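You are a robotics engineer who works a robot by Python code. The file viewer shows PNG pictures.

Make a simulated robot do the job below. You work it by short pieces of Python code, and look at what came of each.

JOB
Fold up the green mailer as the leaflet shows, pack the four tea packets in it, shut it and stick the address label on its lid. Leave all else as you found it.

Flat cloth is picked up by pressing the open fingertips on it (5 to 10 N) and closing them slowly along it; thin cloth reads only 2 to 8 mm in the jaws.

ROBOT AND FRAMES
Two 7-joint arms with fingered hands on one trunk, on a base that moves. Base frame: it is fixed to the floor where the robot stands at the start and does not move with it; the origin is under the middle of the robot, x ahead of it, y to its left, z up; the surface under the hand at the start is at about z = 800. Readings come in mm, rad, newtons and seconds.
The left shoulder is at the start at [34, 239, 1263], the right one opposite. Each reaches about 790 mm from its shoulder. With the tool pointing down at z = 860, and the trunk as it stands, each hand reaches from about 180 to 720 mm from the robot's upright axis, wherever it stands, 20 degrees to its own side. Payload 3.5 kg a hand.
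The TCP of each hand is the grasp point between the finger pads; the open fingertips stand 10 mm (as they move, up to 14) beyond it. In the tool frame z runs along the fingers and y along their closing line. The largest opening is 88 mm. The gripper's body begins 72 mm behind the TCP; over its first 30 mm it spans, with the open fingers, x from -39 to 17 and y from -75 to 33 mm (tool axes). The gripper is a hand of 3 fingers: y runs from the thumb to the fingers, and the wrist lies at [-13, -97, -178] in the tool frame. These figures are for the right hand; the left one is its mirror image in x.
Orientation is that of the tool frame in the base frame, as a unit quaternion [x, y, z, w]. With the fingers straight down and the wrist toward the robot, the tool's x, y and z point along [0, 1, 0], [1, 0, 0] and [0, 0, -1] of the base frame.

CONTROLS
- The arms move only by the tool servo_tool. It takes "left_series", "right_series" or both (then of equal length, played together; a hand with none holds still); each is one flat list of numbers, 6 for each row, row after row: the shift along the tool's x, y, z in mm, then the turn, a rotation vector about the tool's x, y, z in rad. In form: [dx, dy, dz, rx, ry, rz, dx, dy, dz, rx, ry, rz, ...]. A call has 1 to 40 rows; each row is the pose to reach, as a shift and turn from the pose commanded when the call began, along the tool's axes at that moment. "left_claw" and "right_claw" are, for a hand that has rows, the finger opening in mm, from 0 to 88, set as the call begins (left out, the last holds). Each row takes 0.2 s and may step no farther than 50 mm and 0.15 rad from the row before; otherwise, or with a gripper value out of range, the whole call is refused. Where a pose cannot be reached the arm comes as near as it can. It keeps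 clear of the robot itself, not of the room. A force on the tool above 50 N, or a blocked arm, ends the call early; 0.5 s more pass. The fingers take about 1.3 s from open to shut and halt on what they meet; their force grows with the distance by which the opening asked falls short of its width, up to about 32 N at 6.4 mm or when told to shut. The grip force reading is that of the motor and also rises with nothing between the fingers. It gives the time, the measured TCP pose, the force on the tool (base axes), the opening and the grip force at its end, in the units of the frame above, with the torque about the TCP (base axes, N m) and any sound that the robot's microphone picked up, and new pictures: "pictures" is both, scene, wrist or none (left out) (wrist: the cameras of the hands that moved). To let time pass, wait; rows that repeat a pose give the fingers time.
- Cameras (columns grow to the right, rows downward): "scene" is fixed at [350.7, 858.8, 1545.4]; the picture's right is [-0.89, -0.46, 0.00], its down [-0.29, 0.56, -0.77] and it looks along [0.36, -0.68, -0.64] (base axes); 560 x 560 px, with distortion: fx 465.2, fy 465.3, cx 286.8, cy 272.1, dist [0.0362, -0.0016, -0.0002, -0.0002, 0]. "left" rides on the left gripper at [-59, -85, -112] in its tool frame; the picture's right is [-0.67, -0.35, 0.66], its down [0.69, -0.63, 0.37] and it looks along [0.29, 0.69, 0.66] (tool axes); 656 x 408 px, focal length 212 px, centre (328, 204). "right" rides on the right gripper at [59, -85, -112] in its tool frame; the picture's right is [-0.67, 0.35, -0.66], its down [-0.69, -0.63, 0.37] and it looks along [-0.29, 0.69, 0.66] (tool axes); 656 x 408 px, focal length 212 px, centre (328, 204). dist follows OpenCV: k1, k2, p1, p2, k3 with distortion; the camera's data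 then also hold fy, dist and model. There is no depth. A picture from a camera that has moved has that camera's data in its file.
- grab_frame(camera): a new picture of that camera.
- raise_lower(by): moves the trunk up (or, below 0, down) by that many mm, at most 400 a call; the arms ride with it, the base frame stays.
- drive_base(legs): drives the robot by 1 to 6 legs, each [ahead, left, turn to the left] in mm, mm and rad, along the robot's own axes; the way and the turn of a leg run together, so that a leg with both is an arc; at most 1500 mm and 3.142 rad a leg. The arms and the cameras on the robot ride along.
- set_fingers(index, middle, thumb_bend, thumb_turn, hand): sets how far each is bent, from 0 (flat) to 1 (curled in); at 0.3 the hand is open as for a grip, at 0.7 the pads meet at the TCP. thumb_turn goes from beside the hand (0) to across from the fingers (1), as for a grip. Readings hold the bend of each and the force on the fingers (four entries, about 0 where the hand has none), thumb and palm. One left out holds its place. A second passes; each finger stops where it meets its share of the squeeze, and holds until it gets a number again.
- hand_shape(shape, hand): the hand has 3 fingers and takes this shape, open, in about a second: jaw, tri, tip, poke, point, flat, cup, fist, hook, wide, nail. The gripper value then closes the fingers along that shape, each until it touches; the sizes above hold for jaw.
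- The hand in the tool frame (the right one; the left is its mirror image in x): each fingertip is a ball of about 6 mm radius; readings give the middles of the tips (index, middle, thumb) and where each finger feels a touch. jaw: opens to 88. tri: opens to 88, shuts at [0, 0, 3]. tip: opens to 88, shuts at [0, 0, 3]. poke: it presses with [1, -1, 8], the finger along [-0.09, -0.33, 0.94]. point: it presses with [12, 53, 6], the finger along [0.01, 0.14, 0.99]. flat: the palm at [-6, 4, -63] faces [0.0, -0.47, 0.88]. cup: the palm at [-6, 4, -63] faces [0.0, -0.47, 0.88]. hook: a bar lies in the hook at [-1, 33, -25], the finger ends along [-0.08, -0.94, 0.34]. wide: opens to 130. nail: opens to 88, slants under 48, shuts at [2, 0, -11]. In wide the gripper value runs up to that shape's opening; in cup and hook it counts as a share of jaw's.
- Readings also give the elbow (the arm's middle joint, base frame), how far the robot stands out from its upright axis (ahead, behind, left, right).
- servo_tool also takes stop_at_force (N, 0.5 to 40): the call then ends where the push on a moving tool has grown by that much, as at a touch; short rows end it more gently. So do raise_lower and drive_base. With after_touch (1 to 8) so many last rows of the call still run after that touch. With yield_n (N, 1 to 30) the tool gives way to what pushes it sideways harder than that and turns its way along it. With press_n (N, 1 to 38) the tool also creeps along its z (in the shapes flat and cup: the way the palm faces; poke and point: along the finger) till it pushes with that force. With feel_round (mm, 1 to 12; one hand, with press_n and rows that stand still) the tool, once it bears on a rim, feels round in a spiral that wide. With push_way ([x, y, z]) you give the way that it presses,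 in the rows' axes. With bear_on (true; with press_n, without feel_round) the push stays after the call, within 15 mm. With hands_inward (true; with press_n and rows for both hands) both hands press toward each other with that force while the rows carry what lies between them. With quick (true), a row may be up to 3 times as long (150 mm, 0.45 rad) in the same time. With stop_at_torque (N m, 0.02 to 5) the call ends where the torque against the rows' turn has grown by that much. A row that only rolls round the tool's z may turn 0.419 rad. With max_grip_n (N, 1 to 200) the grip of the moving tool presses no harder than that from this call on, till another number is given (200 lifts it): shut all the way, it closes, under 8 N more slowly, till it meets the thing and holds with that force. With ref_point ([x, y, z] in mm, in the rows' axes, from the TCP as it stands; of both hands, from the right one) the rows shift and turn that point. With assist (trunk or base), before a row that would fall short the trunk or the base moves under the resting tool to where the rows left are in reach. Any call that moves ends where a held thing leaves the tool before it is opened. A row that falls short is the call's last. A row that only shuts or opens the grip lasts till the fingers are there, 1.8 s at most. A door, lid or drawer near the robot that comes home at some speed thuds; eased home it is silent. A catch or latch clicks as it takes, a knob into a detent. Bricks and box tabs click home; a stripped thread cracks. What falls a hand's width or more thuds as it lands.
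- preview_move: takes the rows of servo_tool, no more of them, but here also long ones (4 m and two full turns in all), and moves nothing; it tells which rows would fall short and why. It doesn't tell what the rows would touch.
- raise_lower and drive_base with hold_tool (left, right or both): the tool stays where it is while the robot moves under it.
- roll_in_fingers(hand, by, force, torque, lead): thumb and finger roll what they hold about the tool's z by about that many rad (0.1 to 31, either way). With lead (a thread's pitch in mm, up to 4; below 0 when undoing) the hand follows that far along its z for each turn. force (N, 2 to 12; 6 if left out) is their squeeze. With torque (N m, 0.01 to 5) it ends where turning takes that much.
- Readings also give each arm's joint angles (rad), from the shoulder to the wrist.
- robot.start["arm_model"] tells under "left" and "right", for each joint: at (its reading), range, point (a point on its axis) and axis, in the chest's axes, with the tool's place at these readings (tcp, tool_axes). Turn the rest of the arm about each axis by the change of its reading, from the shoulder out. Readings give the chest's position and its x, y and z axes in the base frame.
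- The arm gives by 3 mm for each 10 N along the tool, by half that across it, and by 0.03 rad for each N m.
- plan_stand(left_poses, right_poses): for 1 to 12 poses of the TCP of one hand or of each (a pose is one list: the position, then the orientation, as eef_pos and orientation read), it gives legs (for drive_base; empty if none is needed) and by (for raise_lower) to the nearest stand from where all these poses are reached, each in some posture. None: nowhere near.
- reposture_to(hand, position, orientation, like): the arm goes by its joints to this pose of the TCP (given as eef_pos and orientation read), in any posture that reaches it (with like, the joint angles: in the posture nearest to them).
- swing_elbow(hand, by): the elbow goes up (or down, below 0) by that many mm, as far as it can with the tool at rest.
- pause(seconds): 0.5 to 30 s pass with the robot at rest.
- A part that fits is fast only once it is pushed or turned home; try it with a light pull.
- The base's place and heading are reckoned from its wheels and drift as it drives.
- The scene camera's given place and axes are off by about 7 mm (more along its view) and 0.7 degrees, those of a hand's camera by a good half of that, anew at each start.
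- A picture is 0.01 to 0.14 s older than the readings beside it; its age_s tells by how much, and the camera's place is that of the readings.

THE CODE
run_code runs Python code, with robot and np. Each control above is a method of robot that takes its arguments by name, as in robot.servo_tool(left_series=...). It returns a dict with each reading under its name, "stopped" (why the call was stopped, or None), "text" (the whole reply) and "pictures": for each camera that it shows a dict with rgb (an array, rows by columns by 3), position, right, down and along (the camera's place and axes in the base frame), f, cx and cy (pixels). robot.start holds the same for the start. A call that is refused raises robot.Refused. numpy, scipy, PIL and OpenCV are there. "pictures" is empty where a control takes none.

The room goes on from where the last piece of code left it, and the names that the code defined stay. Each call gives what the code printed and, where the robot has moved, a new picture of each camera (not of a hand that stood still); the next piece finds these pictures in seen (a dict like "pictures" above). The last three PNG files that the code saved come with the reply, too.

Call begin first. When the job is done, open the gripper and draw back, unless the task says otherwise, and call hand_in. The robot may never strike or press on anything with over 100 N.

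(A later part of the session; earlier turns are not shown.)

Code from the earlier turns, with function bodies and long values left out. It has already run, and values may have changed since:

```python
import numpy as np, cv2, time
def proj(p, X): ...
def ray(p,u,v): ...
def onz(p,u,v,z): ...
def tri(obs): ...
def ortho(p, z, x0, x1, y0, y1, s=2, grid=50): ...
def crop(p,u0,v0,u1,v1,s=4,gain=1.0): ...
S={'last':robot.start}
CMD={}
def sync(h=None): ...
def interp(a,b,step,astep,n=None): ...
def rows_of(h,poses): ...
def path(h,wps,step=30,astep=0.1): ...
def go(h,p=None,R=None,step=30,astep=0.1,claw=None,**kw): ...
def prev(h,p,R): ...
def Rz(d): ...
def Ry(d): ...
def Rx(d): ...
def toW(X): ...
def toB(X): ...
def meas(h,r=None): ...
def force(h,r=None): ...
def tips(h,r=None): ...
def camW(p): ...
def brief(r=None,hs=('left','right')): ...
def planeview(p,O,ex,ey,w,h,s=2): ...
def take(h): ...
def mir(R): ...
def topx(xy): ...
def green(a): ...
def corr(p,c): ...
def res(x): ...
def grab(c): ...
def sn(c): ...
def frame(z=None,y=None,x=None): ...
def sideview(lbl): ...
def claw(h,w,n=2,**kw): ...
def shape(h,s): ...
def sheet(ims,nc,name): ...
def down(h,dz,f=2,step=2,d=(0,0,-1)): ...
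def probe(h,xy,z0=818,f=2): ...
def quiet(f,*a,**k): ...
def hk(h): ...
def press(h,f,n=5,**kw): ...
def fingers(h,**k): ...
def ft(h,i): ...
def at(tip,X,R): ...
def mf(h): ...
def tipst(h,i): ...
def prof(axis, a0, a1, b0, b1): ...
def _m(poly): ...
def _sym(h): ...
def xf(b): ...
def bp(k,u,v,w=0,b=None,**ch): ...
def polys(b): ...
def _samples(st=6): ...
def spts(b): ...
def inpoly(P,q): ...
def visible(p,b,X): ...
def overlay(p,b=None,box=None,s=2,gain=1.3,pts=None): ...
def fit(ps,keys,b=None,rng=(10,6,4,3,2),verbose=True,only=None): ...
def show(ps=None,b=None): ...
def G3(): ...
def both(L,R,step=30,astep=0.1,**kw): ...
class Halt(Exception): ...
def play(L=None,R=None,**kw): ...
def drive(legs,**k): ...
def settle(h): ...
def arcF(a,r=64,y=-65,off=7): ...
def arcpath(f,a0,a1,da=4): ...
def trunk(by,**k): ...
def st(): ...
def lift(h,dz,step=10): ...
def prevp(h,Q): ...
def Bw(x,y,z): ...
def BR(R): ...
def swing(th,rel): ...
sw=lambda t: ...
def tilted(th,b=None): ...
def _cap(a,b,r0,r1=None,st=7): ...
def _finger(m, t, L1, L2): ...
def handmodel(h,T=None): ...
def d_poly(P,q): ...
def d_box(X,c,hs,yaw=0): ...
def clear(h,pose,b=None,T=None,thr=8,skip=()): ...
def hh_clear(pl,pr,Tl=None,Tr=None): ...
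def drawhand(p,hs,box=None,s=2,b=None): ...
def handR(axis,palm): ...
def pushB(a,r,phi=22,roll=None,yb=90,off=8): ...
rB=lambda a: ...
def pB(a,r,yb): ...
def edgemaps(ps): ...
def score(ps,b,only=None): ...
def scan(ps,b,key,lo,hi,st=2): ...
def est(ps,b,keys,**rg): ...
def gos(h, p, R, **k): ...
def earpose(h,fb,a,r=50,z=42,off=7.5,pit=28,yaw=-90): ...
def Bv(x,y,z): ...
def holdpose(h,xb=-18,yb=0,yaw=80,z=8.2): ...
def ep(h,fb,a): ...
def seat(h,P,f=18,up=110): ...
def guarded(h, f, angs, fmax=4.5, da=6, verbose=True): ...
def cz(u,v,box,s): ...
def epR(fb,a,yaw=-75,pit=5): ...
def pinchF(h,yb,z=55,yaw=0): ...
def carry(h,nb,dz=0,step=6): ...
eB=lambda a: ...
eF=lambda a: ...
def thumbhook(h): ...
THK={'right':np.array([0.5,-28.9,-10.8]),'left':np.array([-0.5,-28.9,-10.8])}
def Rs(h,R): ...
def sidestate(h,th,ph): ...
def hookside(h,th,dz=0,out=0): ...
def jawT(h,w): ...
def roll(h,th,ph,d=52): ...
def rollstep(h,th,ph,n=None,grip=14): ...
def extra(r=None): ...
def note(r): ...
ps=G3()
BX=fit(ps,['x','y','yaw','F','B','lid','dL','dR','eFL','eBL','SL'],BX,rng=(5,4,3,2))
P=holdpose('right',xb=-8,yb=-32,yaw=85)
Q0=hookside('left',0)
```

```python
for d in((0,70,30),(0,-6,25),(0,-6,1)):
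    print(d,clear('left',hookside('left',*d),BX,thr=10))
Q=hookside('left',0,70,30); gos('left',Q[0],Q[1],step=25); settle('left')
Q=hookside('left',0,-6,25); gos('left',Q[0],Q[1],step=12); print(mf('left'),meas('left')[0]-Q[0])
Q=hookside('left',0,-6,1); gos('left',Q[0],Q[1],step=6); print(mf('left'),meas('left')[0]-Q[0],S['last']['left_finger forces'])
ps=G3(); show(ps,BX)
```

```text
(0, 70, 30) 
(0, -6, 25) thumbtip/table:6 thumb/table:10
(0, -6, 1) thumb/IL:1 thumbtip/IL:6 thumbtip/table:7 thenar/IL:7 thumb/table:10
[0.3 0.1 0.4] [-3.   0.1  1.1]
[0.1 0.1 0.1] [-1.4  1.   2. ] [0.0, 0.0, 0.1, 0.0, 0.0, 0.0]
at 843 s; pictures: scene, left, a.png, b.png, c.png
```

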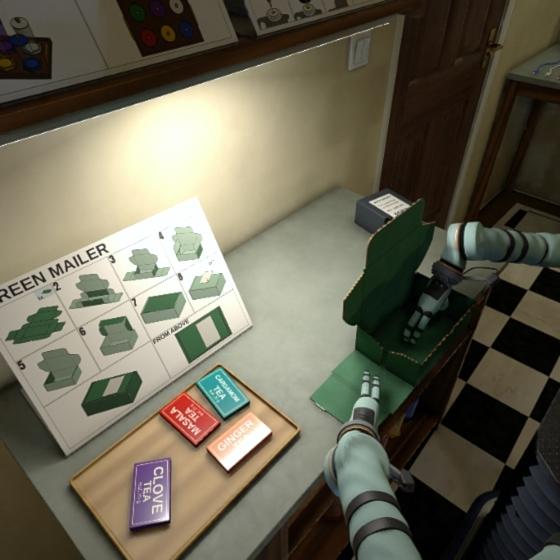

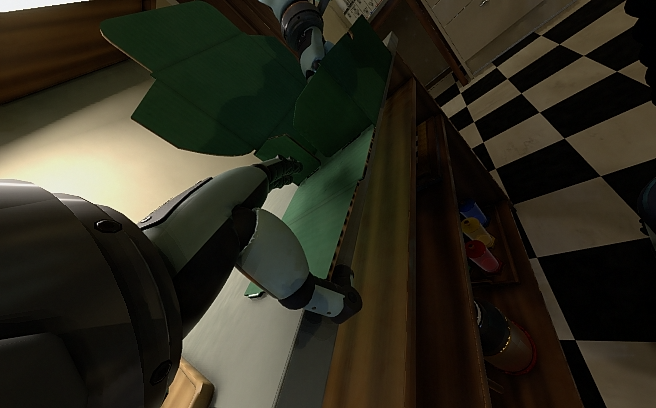

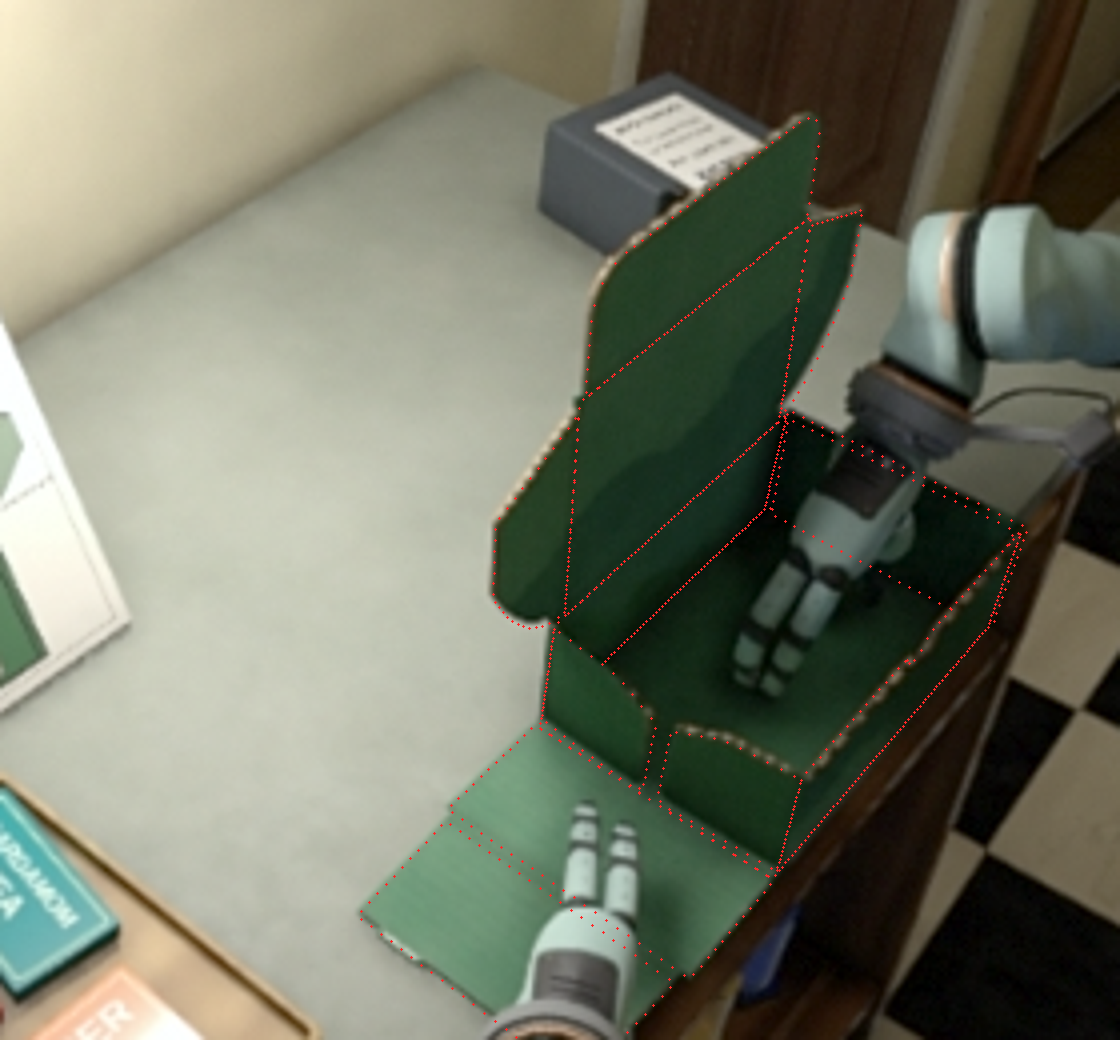

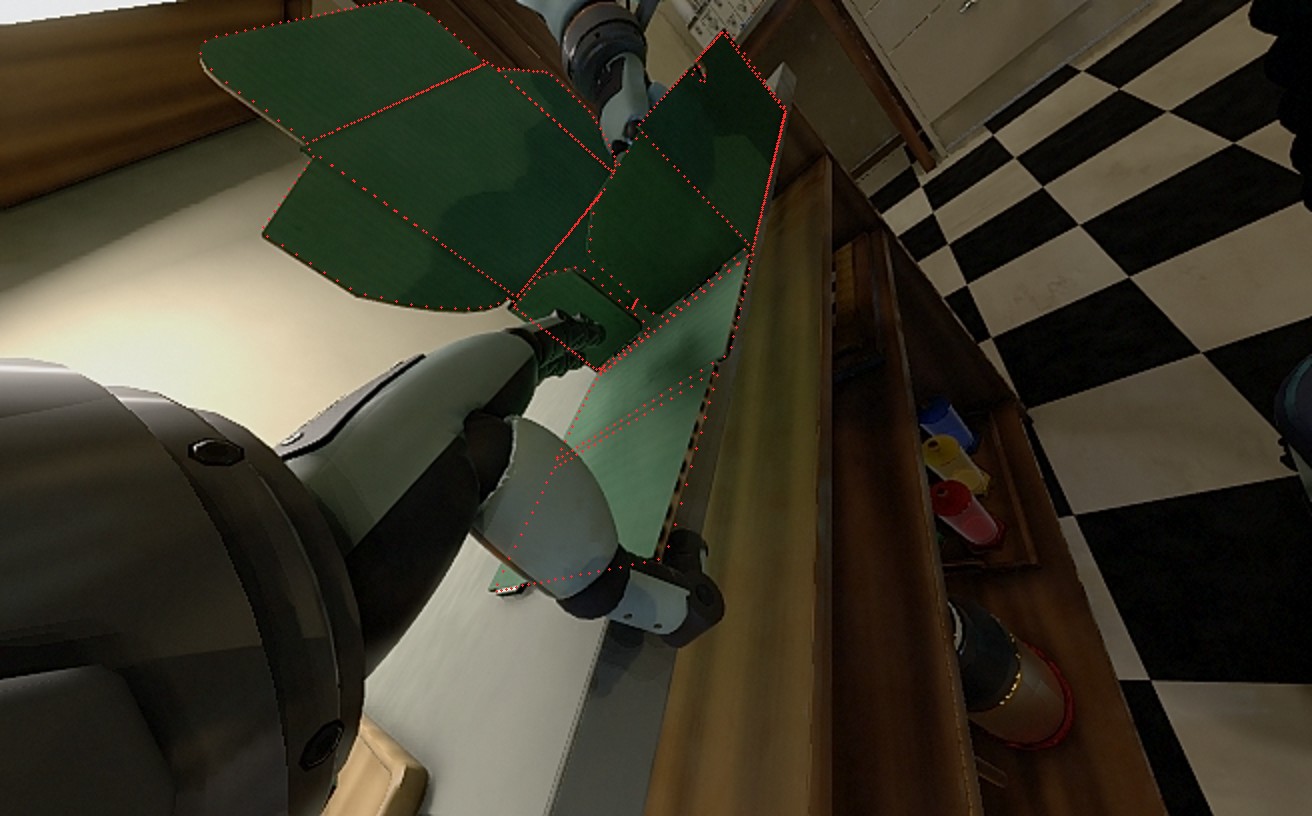

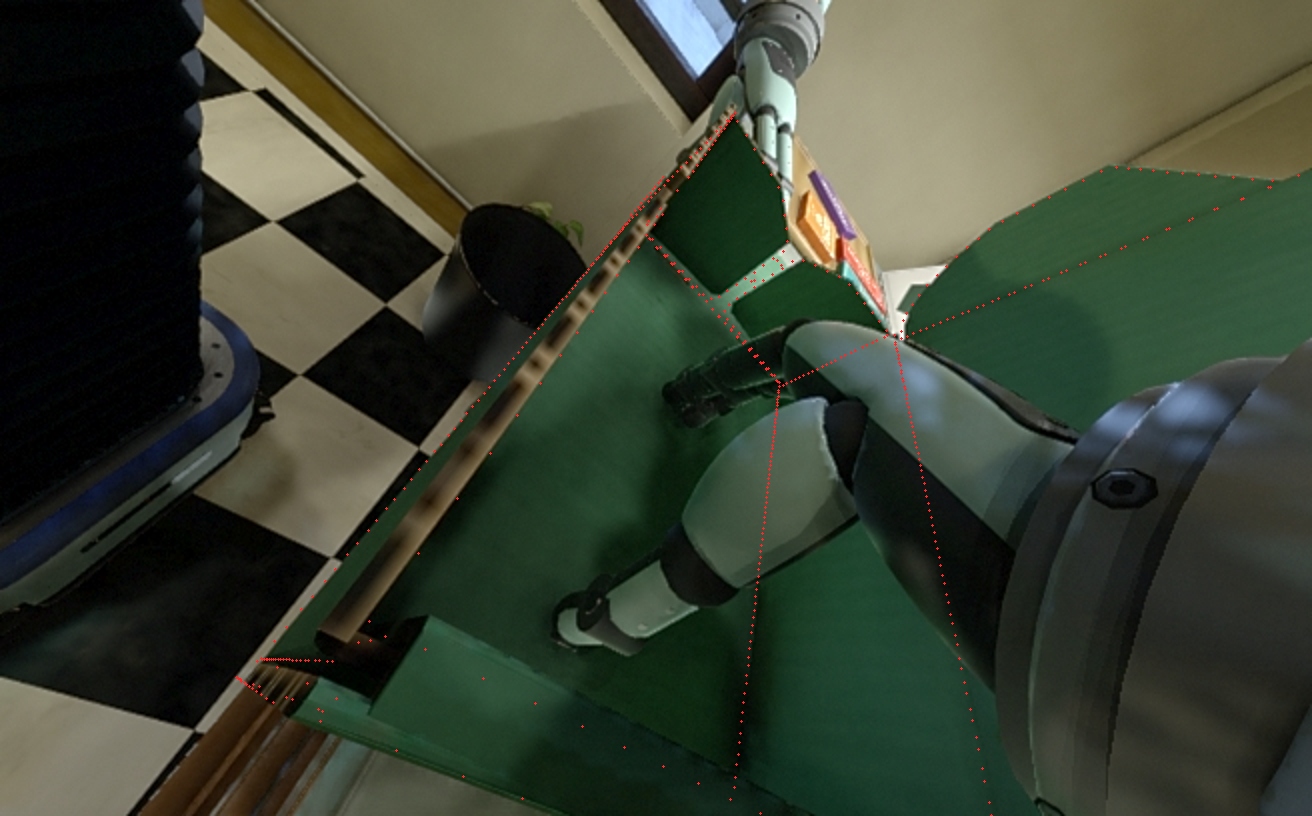

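```python
Q=hookside('left',0); gos('left',Q[0],Q[1],step=4)
guarded('left',lambda a:hookside('left',a),[0,4,10,20,30,40,50],fmax=5)
ps=G3(); b=est(ps,sidestate('left',50,24),['x','y','yaw','SL','IL'],SL=(30,70),IL=(0,50)); show(ps,b)
```

```text
4 [-0.1  0.  -0.8] [0.0, 0.0, 0.0, 0.0, 0.1, 0.0] elb z 1052
  10 [ 0.2  0.  -0.6] [0.0, 0.0, 0.1, 0.1, 0.5, 0.1] elb z 1078
  20 [-0.1  0.2 -0.8] [0.1, 0.0, 0.0, 0.1, 0.8, 0.0] elb z 1088
  30 [-0.4  0.6 -0.2] [0.0, 0.1, 0.0, 0.1, 1.1, 0.1] elb z 1086
  40 [-0.5  0.7 -0.3] [0.0, 0.1, 0.0, 0.1, 0.7, 0.0] elb z 1078
  50 [-0.1  0.9 -0.1] [0.1, 0.0, 0.0, 0.1, 0.9, 0.1] elb z 1078
fit {'x': 373.7, 'y': 5.1, 'yaw': -0.2, 'SL': 71.3, 'IL': -3.5} n 1511 {'SL': 94, 'IL': 77} med 0.47
at 853 s; pictures: scene, left, a.png, b.png, c.png
```

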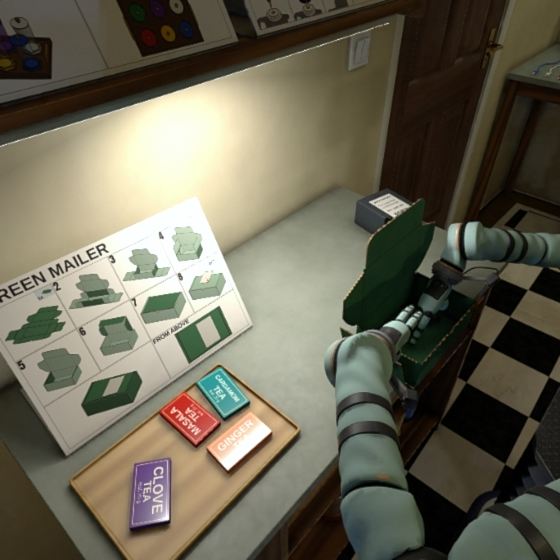

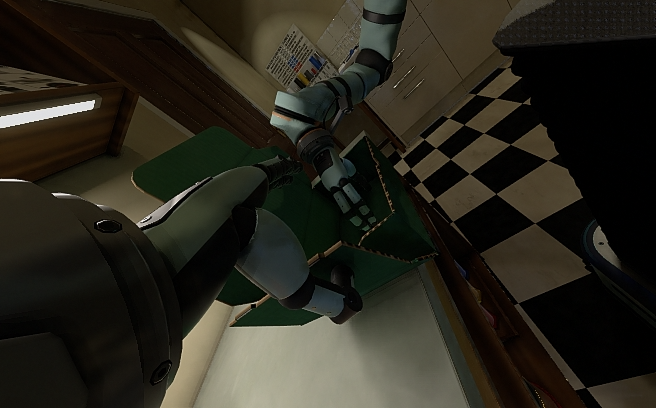

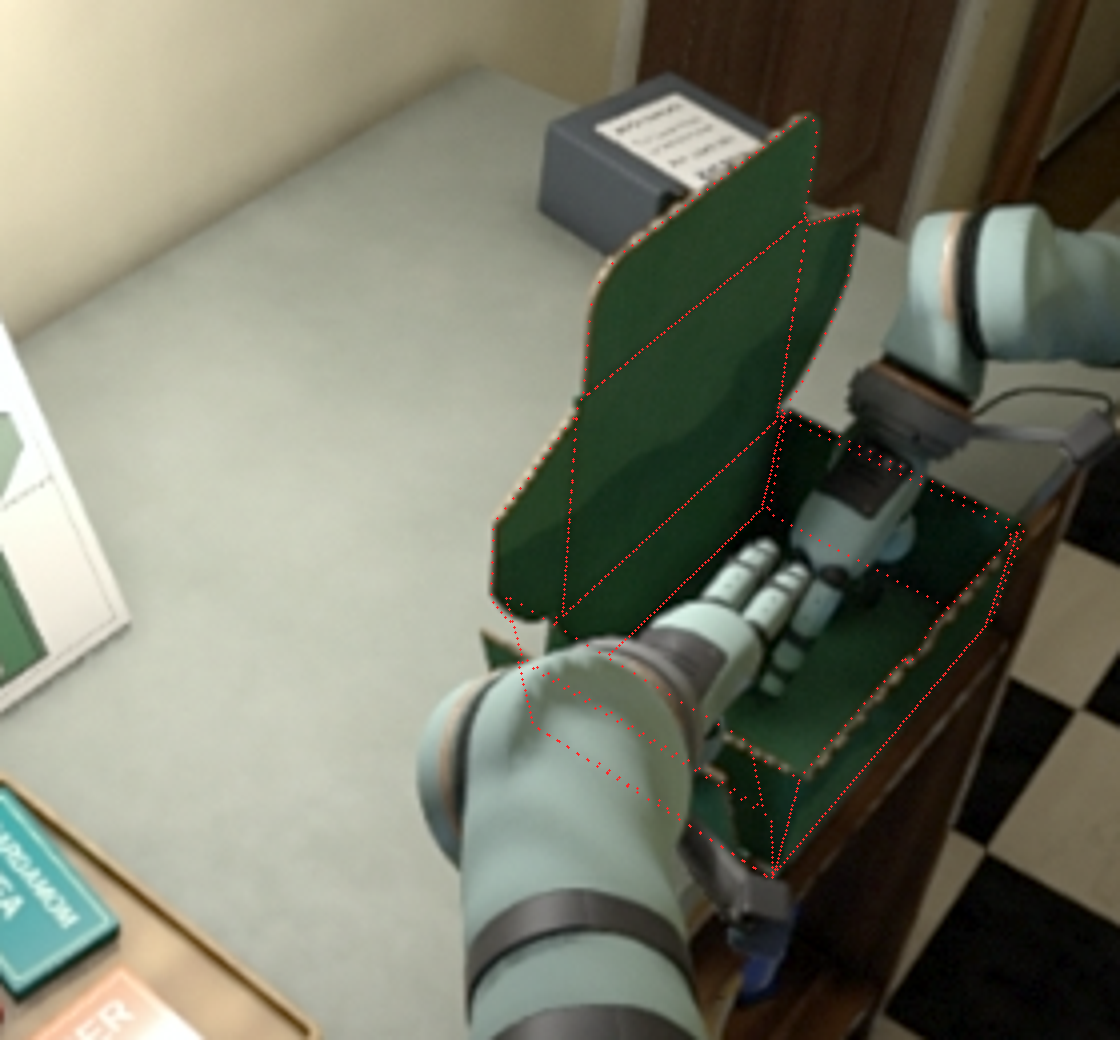

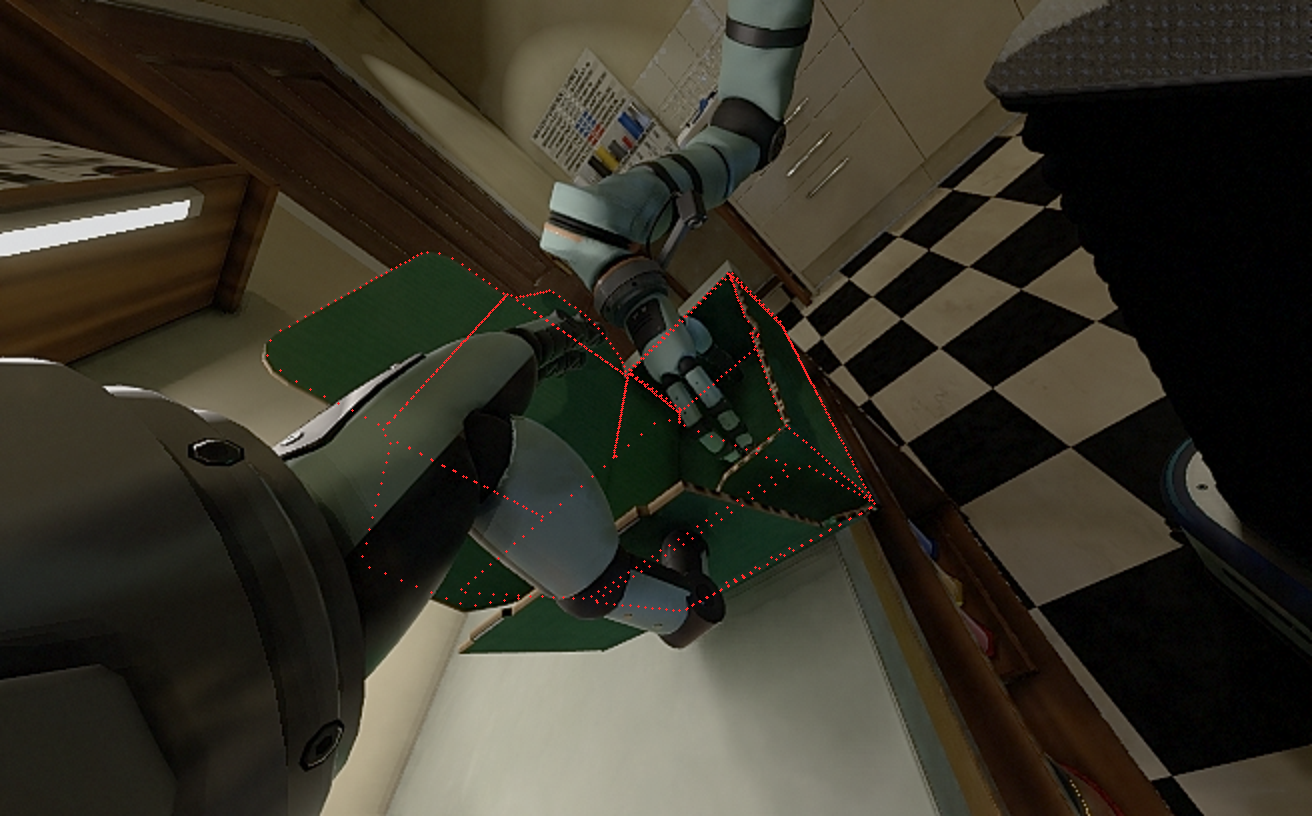

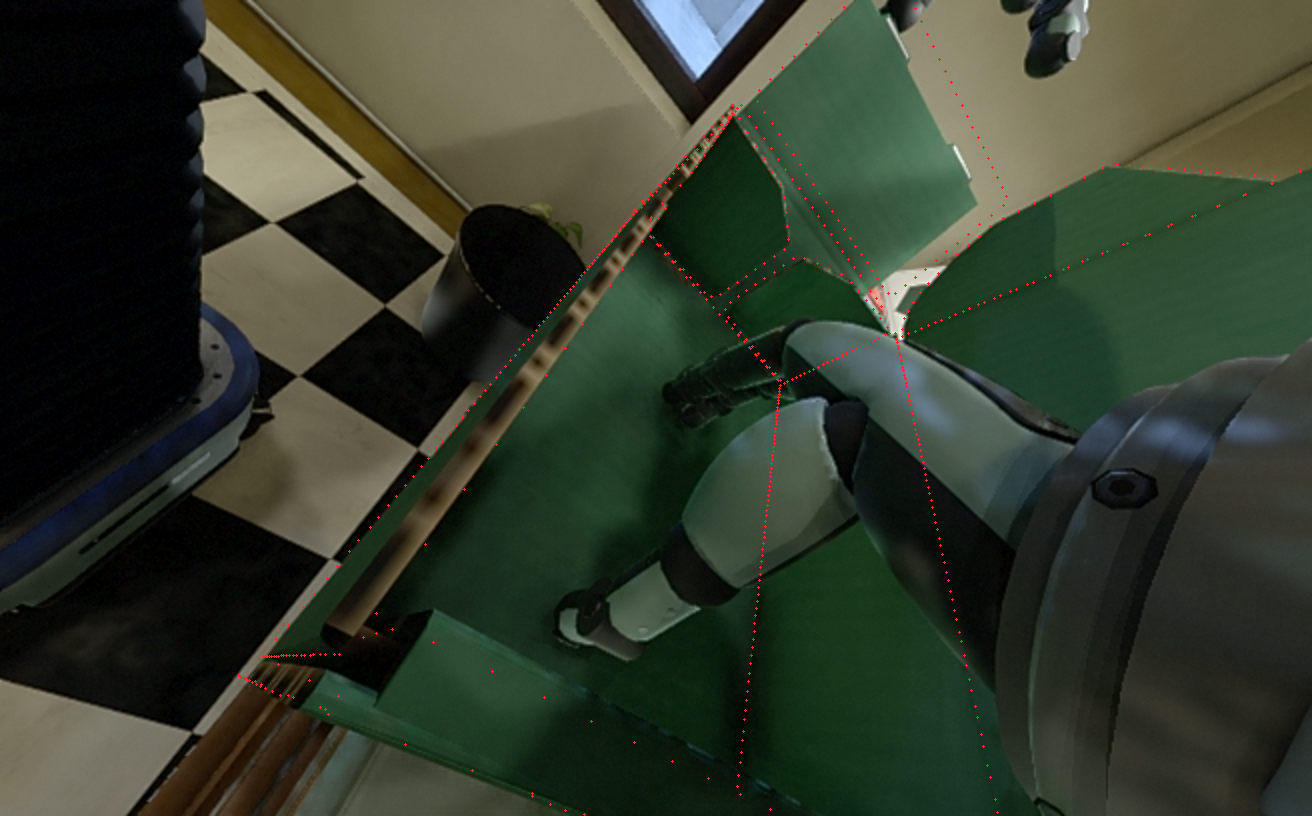

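```python
b=fit(ps,['SL','IL'],sidestate('left',50,24),rng=(6,4,3,2))
a=guarded('left',lambda a:hookside('left',a),[50,58,66,74,82,88,91],fmax=4)
ps=G3(); b=fit(ps,['x','y','yaw','SL','IL'],sidestate('left',88,26),rng=(8,5,3,2)); show(ps,b)
```

```text
fit {'SL': 50.2, 'IL': 24.8} n 1520 {'SL': 55, 'IL': 123} med 0.50
  58 [-0.2  0.7  0. ] [0.1, 0.1, 0.1, 0.0, 0.7, 0.0] elb z 1078
  66 [-0.3  1.5 -0.3] [0.0, 0.0, 0.0, 0.1, 0.7, 0.1] elb z 1075
  74 [0.4 0.8 0.4] [0.0, 0.1, 0.1, 0.0, 0.8, 0.0] elb z 1079
  82 [0.3 0.6 0.2] [0.0, 0.0, 0.0, 0.1, 0.8, 0.1] elb z 1075
  88 [0.3 1.2 1.1] [0.1, 0.1, 0.1, 0.1, 1.1, 0.0] elb z 1078
  91 [ 0.2  1.2 -0.1] [0.0, 0.1, 0.0, 0.1, 1.3, 0.0] elb z 1073
fit {'x': 373.8, 'y': 5.6, 'yaw': -0.3, 'SL': 90.1, 'IL': 29.7} n 1413 {'SL': 139, 'IL': 133} med 0.47
at 863 s; pictures: scene, left, a.png, b.png, c.png
```

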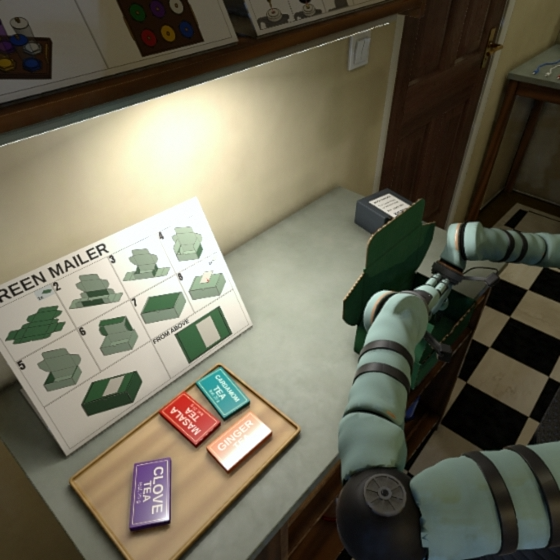

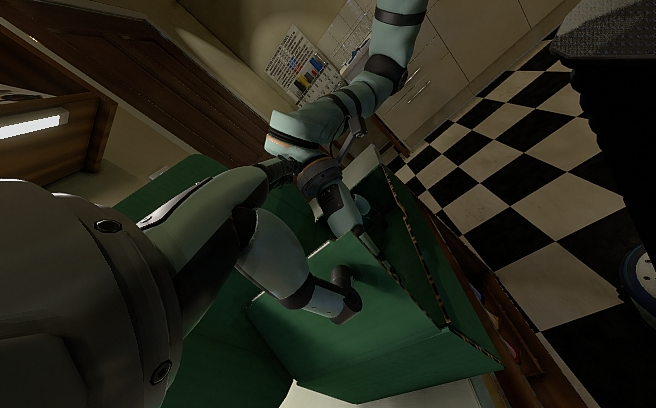

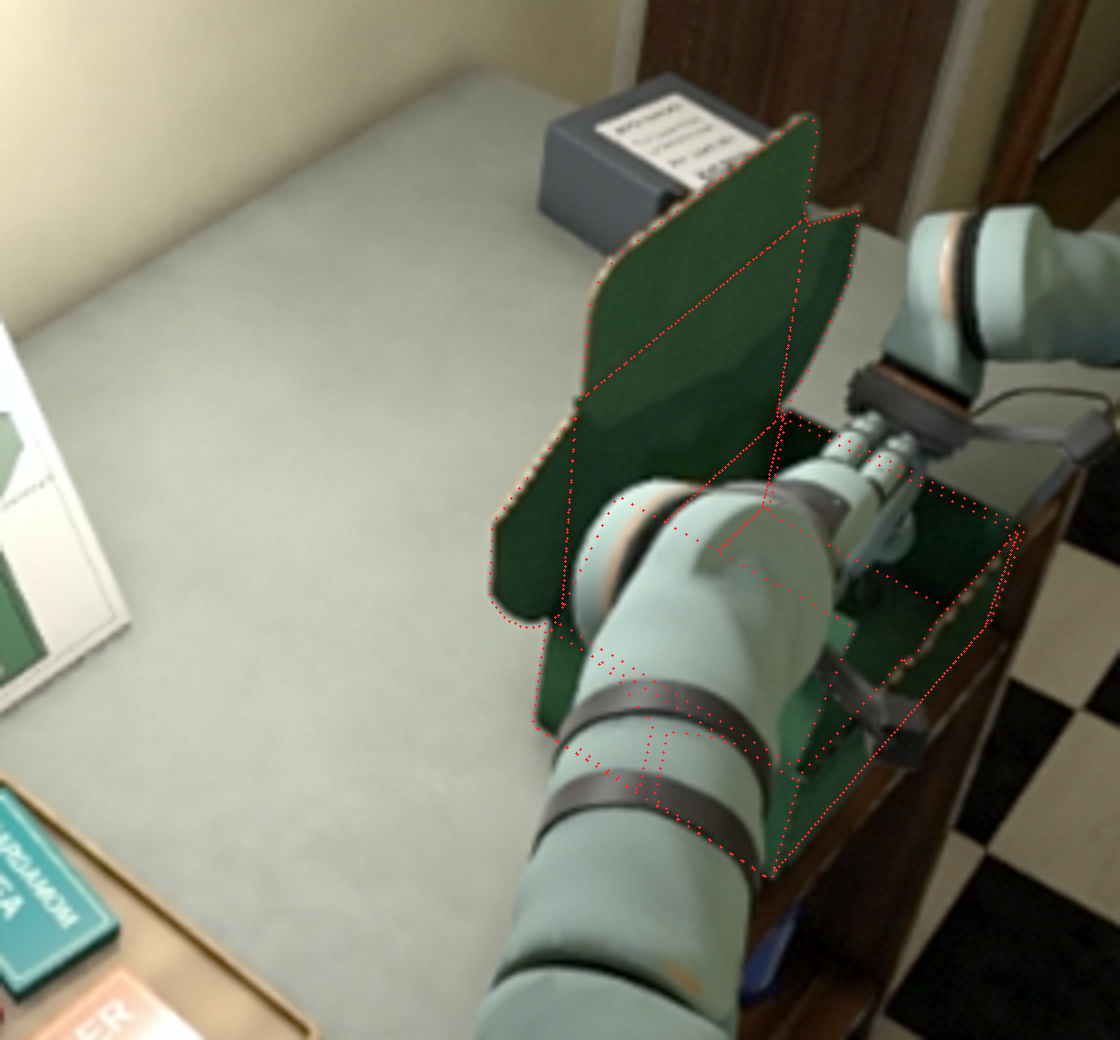

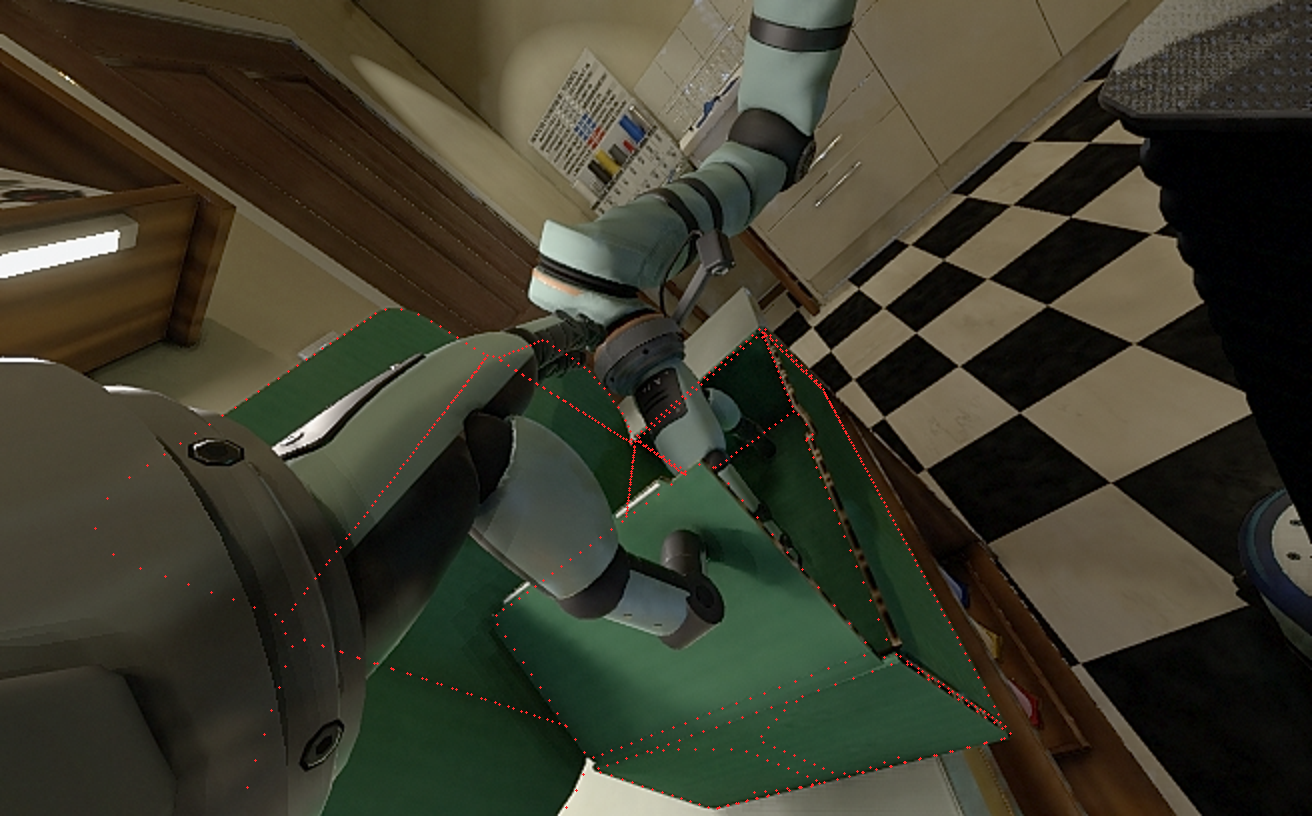

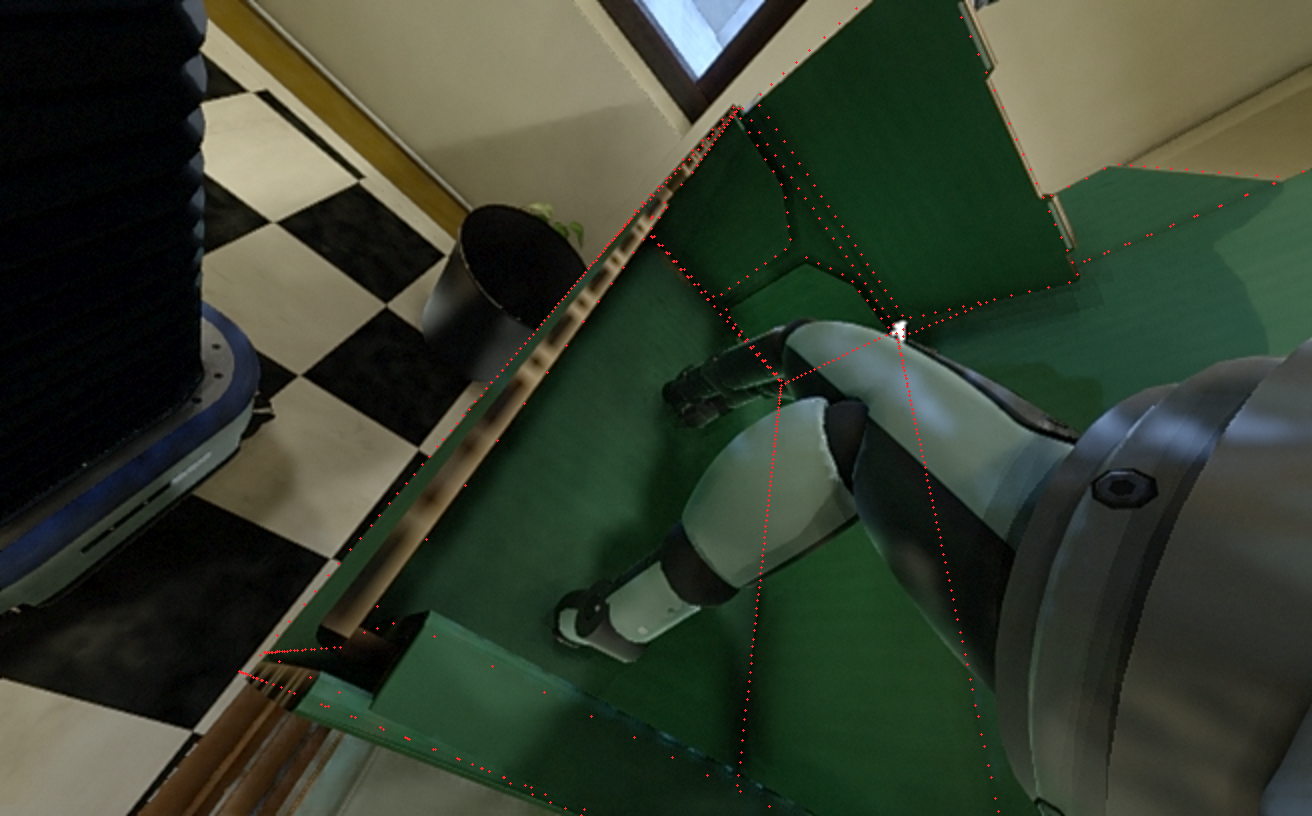

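```python
BX.update(x=373.6,y=5.3,yaw=-0.25)
b0=sidestate('left',67,-2)
p0,R0=CMD['left']
for d in (60,90,120,150):
    print(d,clear('left',(p0+[0,d,5],R0),b0,thr=10))
Q,w,pit,b_=roll('left',48,0); print(Q[0],p0,clear('left',Q,b0,jawT('left',88),thr=15))
gos('left',p0+[0,150,5],R0,step=15)
shape('left','jaw'); claw('left',88,n=4,max_grip_n=30); S['wleft']=88
print(S['last']['left_fingertips'])
ps=G3(); b=fit(ps,['SL','IL'],b0,rng=(8,5,3,2)); show(ps,b)
```

```text
60 thumb/IL:-7
90 thumbtip/IL:3 thumb/IL:10
120 
150 
[368.7 252.5 866. ] [338.9  69.  932.9] 
[[-4.9, 48.8, 1.7], [9.2, 50.4, 4.0], [-0.2, -50.0, 1.1]]
fit {'SL': 63.6, 'IL': 9.6} n 1643 {'SL': 136, 'IL': 126} med 0.50
at 871 s; pictures: scene, left, a.png, b.png, c.png
```

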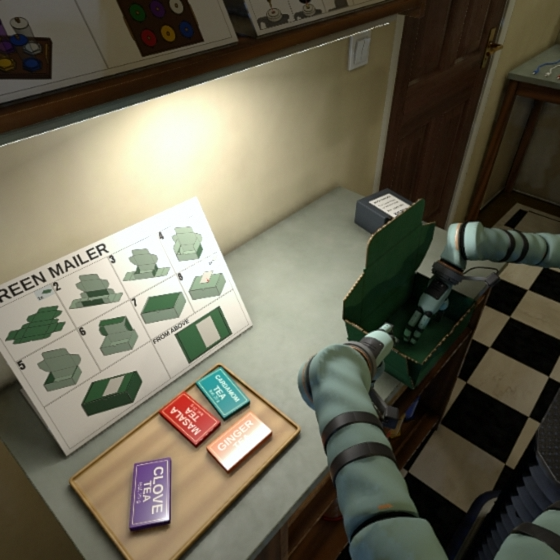

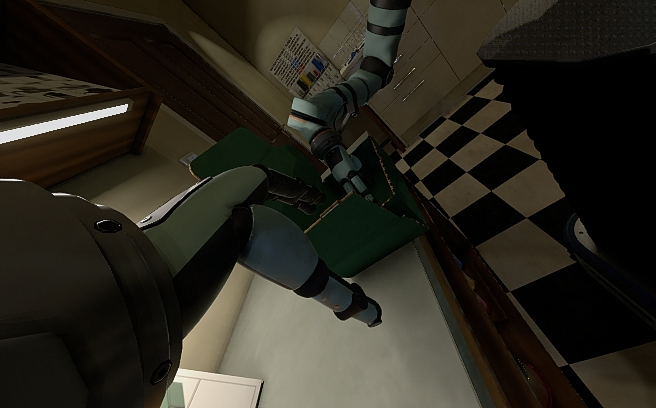

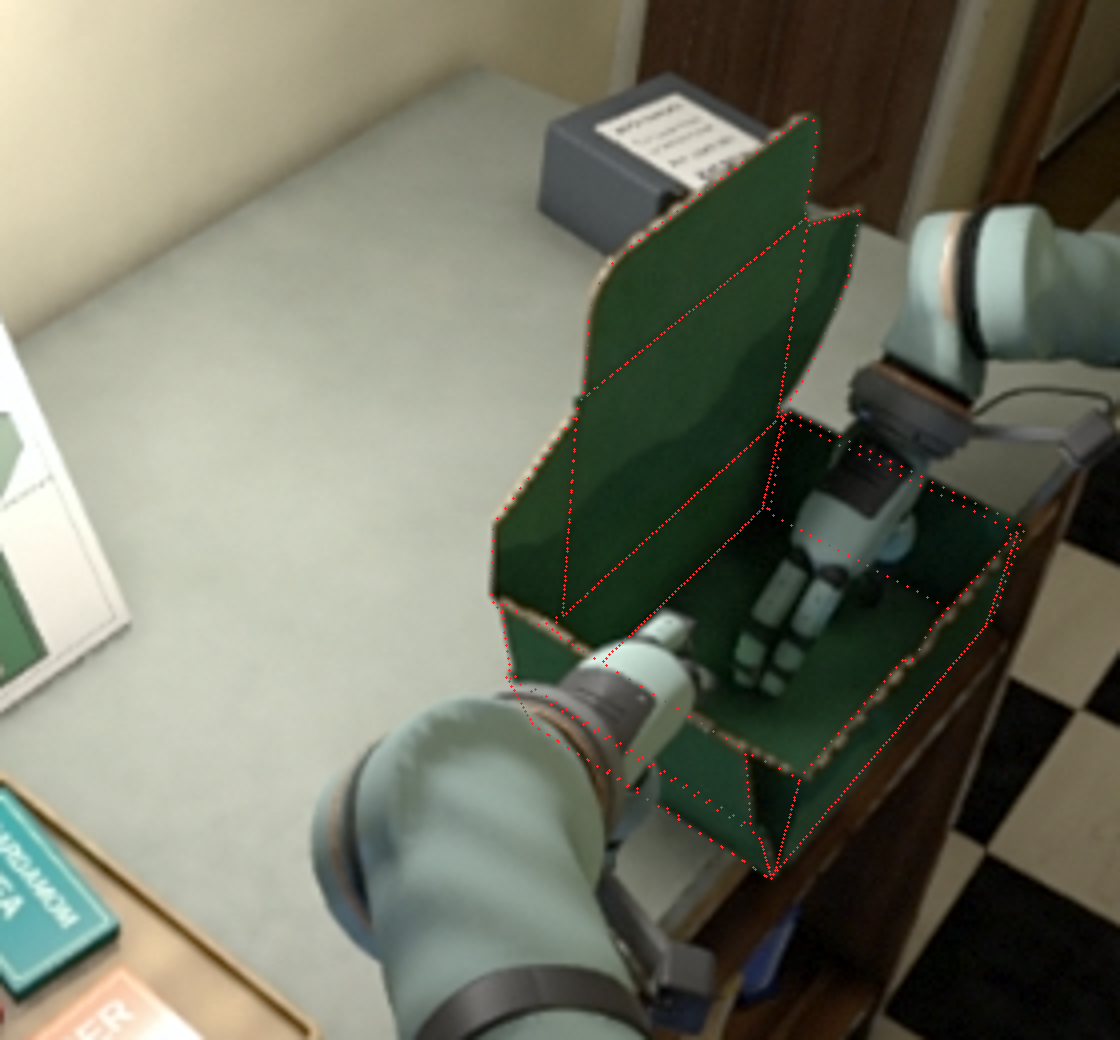

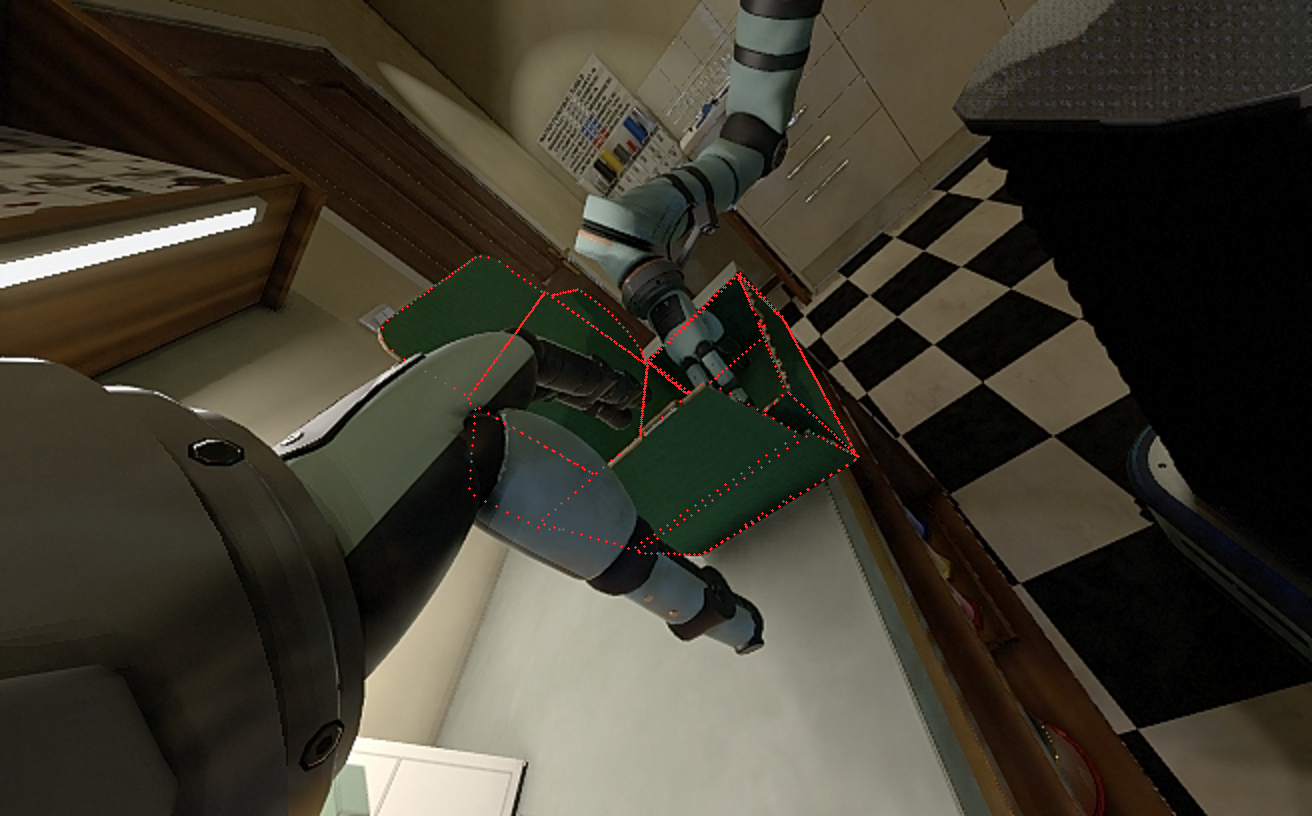

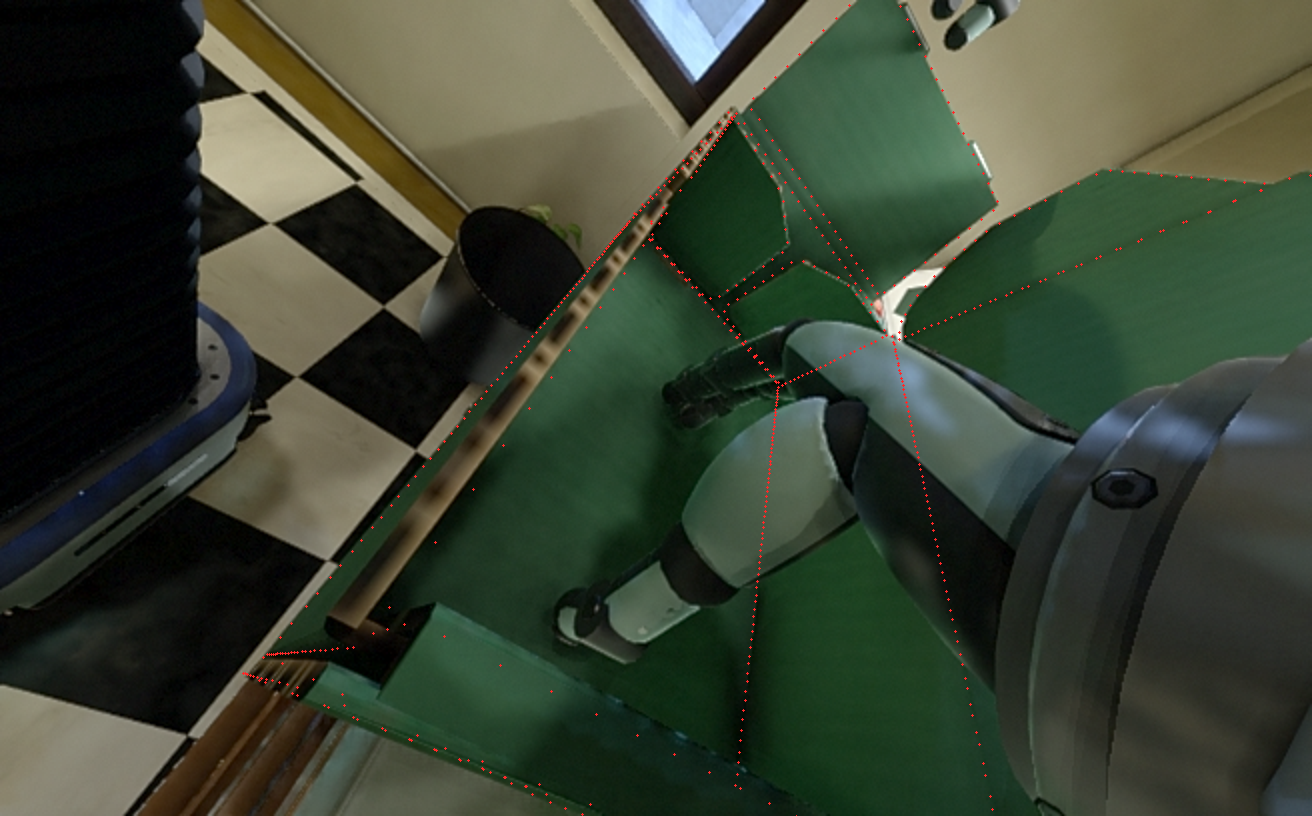

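```python
Q,w,pit,b_=roll('left',55,0)
wp=[(Q[0]+[0,10,55],Q[1]),Q]
for q in path('left',wp,15): 
    c=clear('left',q,b,thr=8)
    if c: print(q[0],c)
print(prevp('left',wp+[roll('left',90,p_)[0] for p_ in(25,66,90,120,150,180)]))
for q in wp: gos('left',q[0],q[1],step=15)
print(mf('left'))
for th,ph in((66,3),(78,12),(90,25),(90,40),(90,55),(90,66),(90,78)):
    F=rollstep('left',th,ph)
    if np.linalg.norm(F)>5: break
ps=G3(); b=fit(ps,['x','y','yaw','SL','IL'],sidestate('left',90,ph),rng=(8,5,3,2)); show(ps,b)
```

```text
every row is in reach
[-0.5 -0.  -0.3]
66 3 w 88/83 [-0.2  0.1  0.1] [0.0, 0.0, 0.0, 0.0, 0.0, 0.1] [] []
78 12 w 88/83 [-0.4  0.4  0.1] [0.1, 0.4, 0.0, 0.0, 0.1, 0.0] [] []
90 25 w 88/82 [-0.1  1.4  0.3] [0.1, 1.5, 0.1, 0.0, 0.0, 0.1] [] []
90 40 w 88/82 [0.6 2.2 0.9] [0.1, 1.9, 0.0, 0.0, 0.0, 0.0] [] []
90 55 w 88/82 [0.6 1.1 1.1] [0.1, 1.9, 0.1, 0.1, 0.0, 0.0] [] []
90 66 w 72/73 [0.4 0.2 1.8] [0.0, 1.9, 0.0, 0.0, 0.1, 0.0] [] []
90 78 w 66/67 [0.2 0.9 1.3] [0.0, 1.4, 0.1, 0.1, 0.0, 0.1] [] []
fit {'x': 373.6, 'y': 6.5, 'yaw': -0.3, 'SL': 90.3, 'IL': 75.3} n 1405 {'SL': 139, 'IL': 108} med 0.48
at 891 s; pictures: scene, left, a.png, b.png, c.png
```

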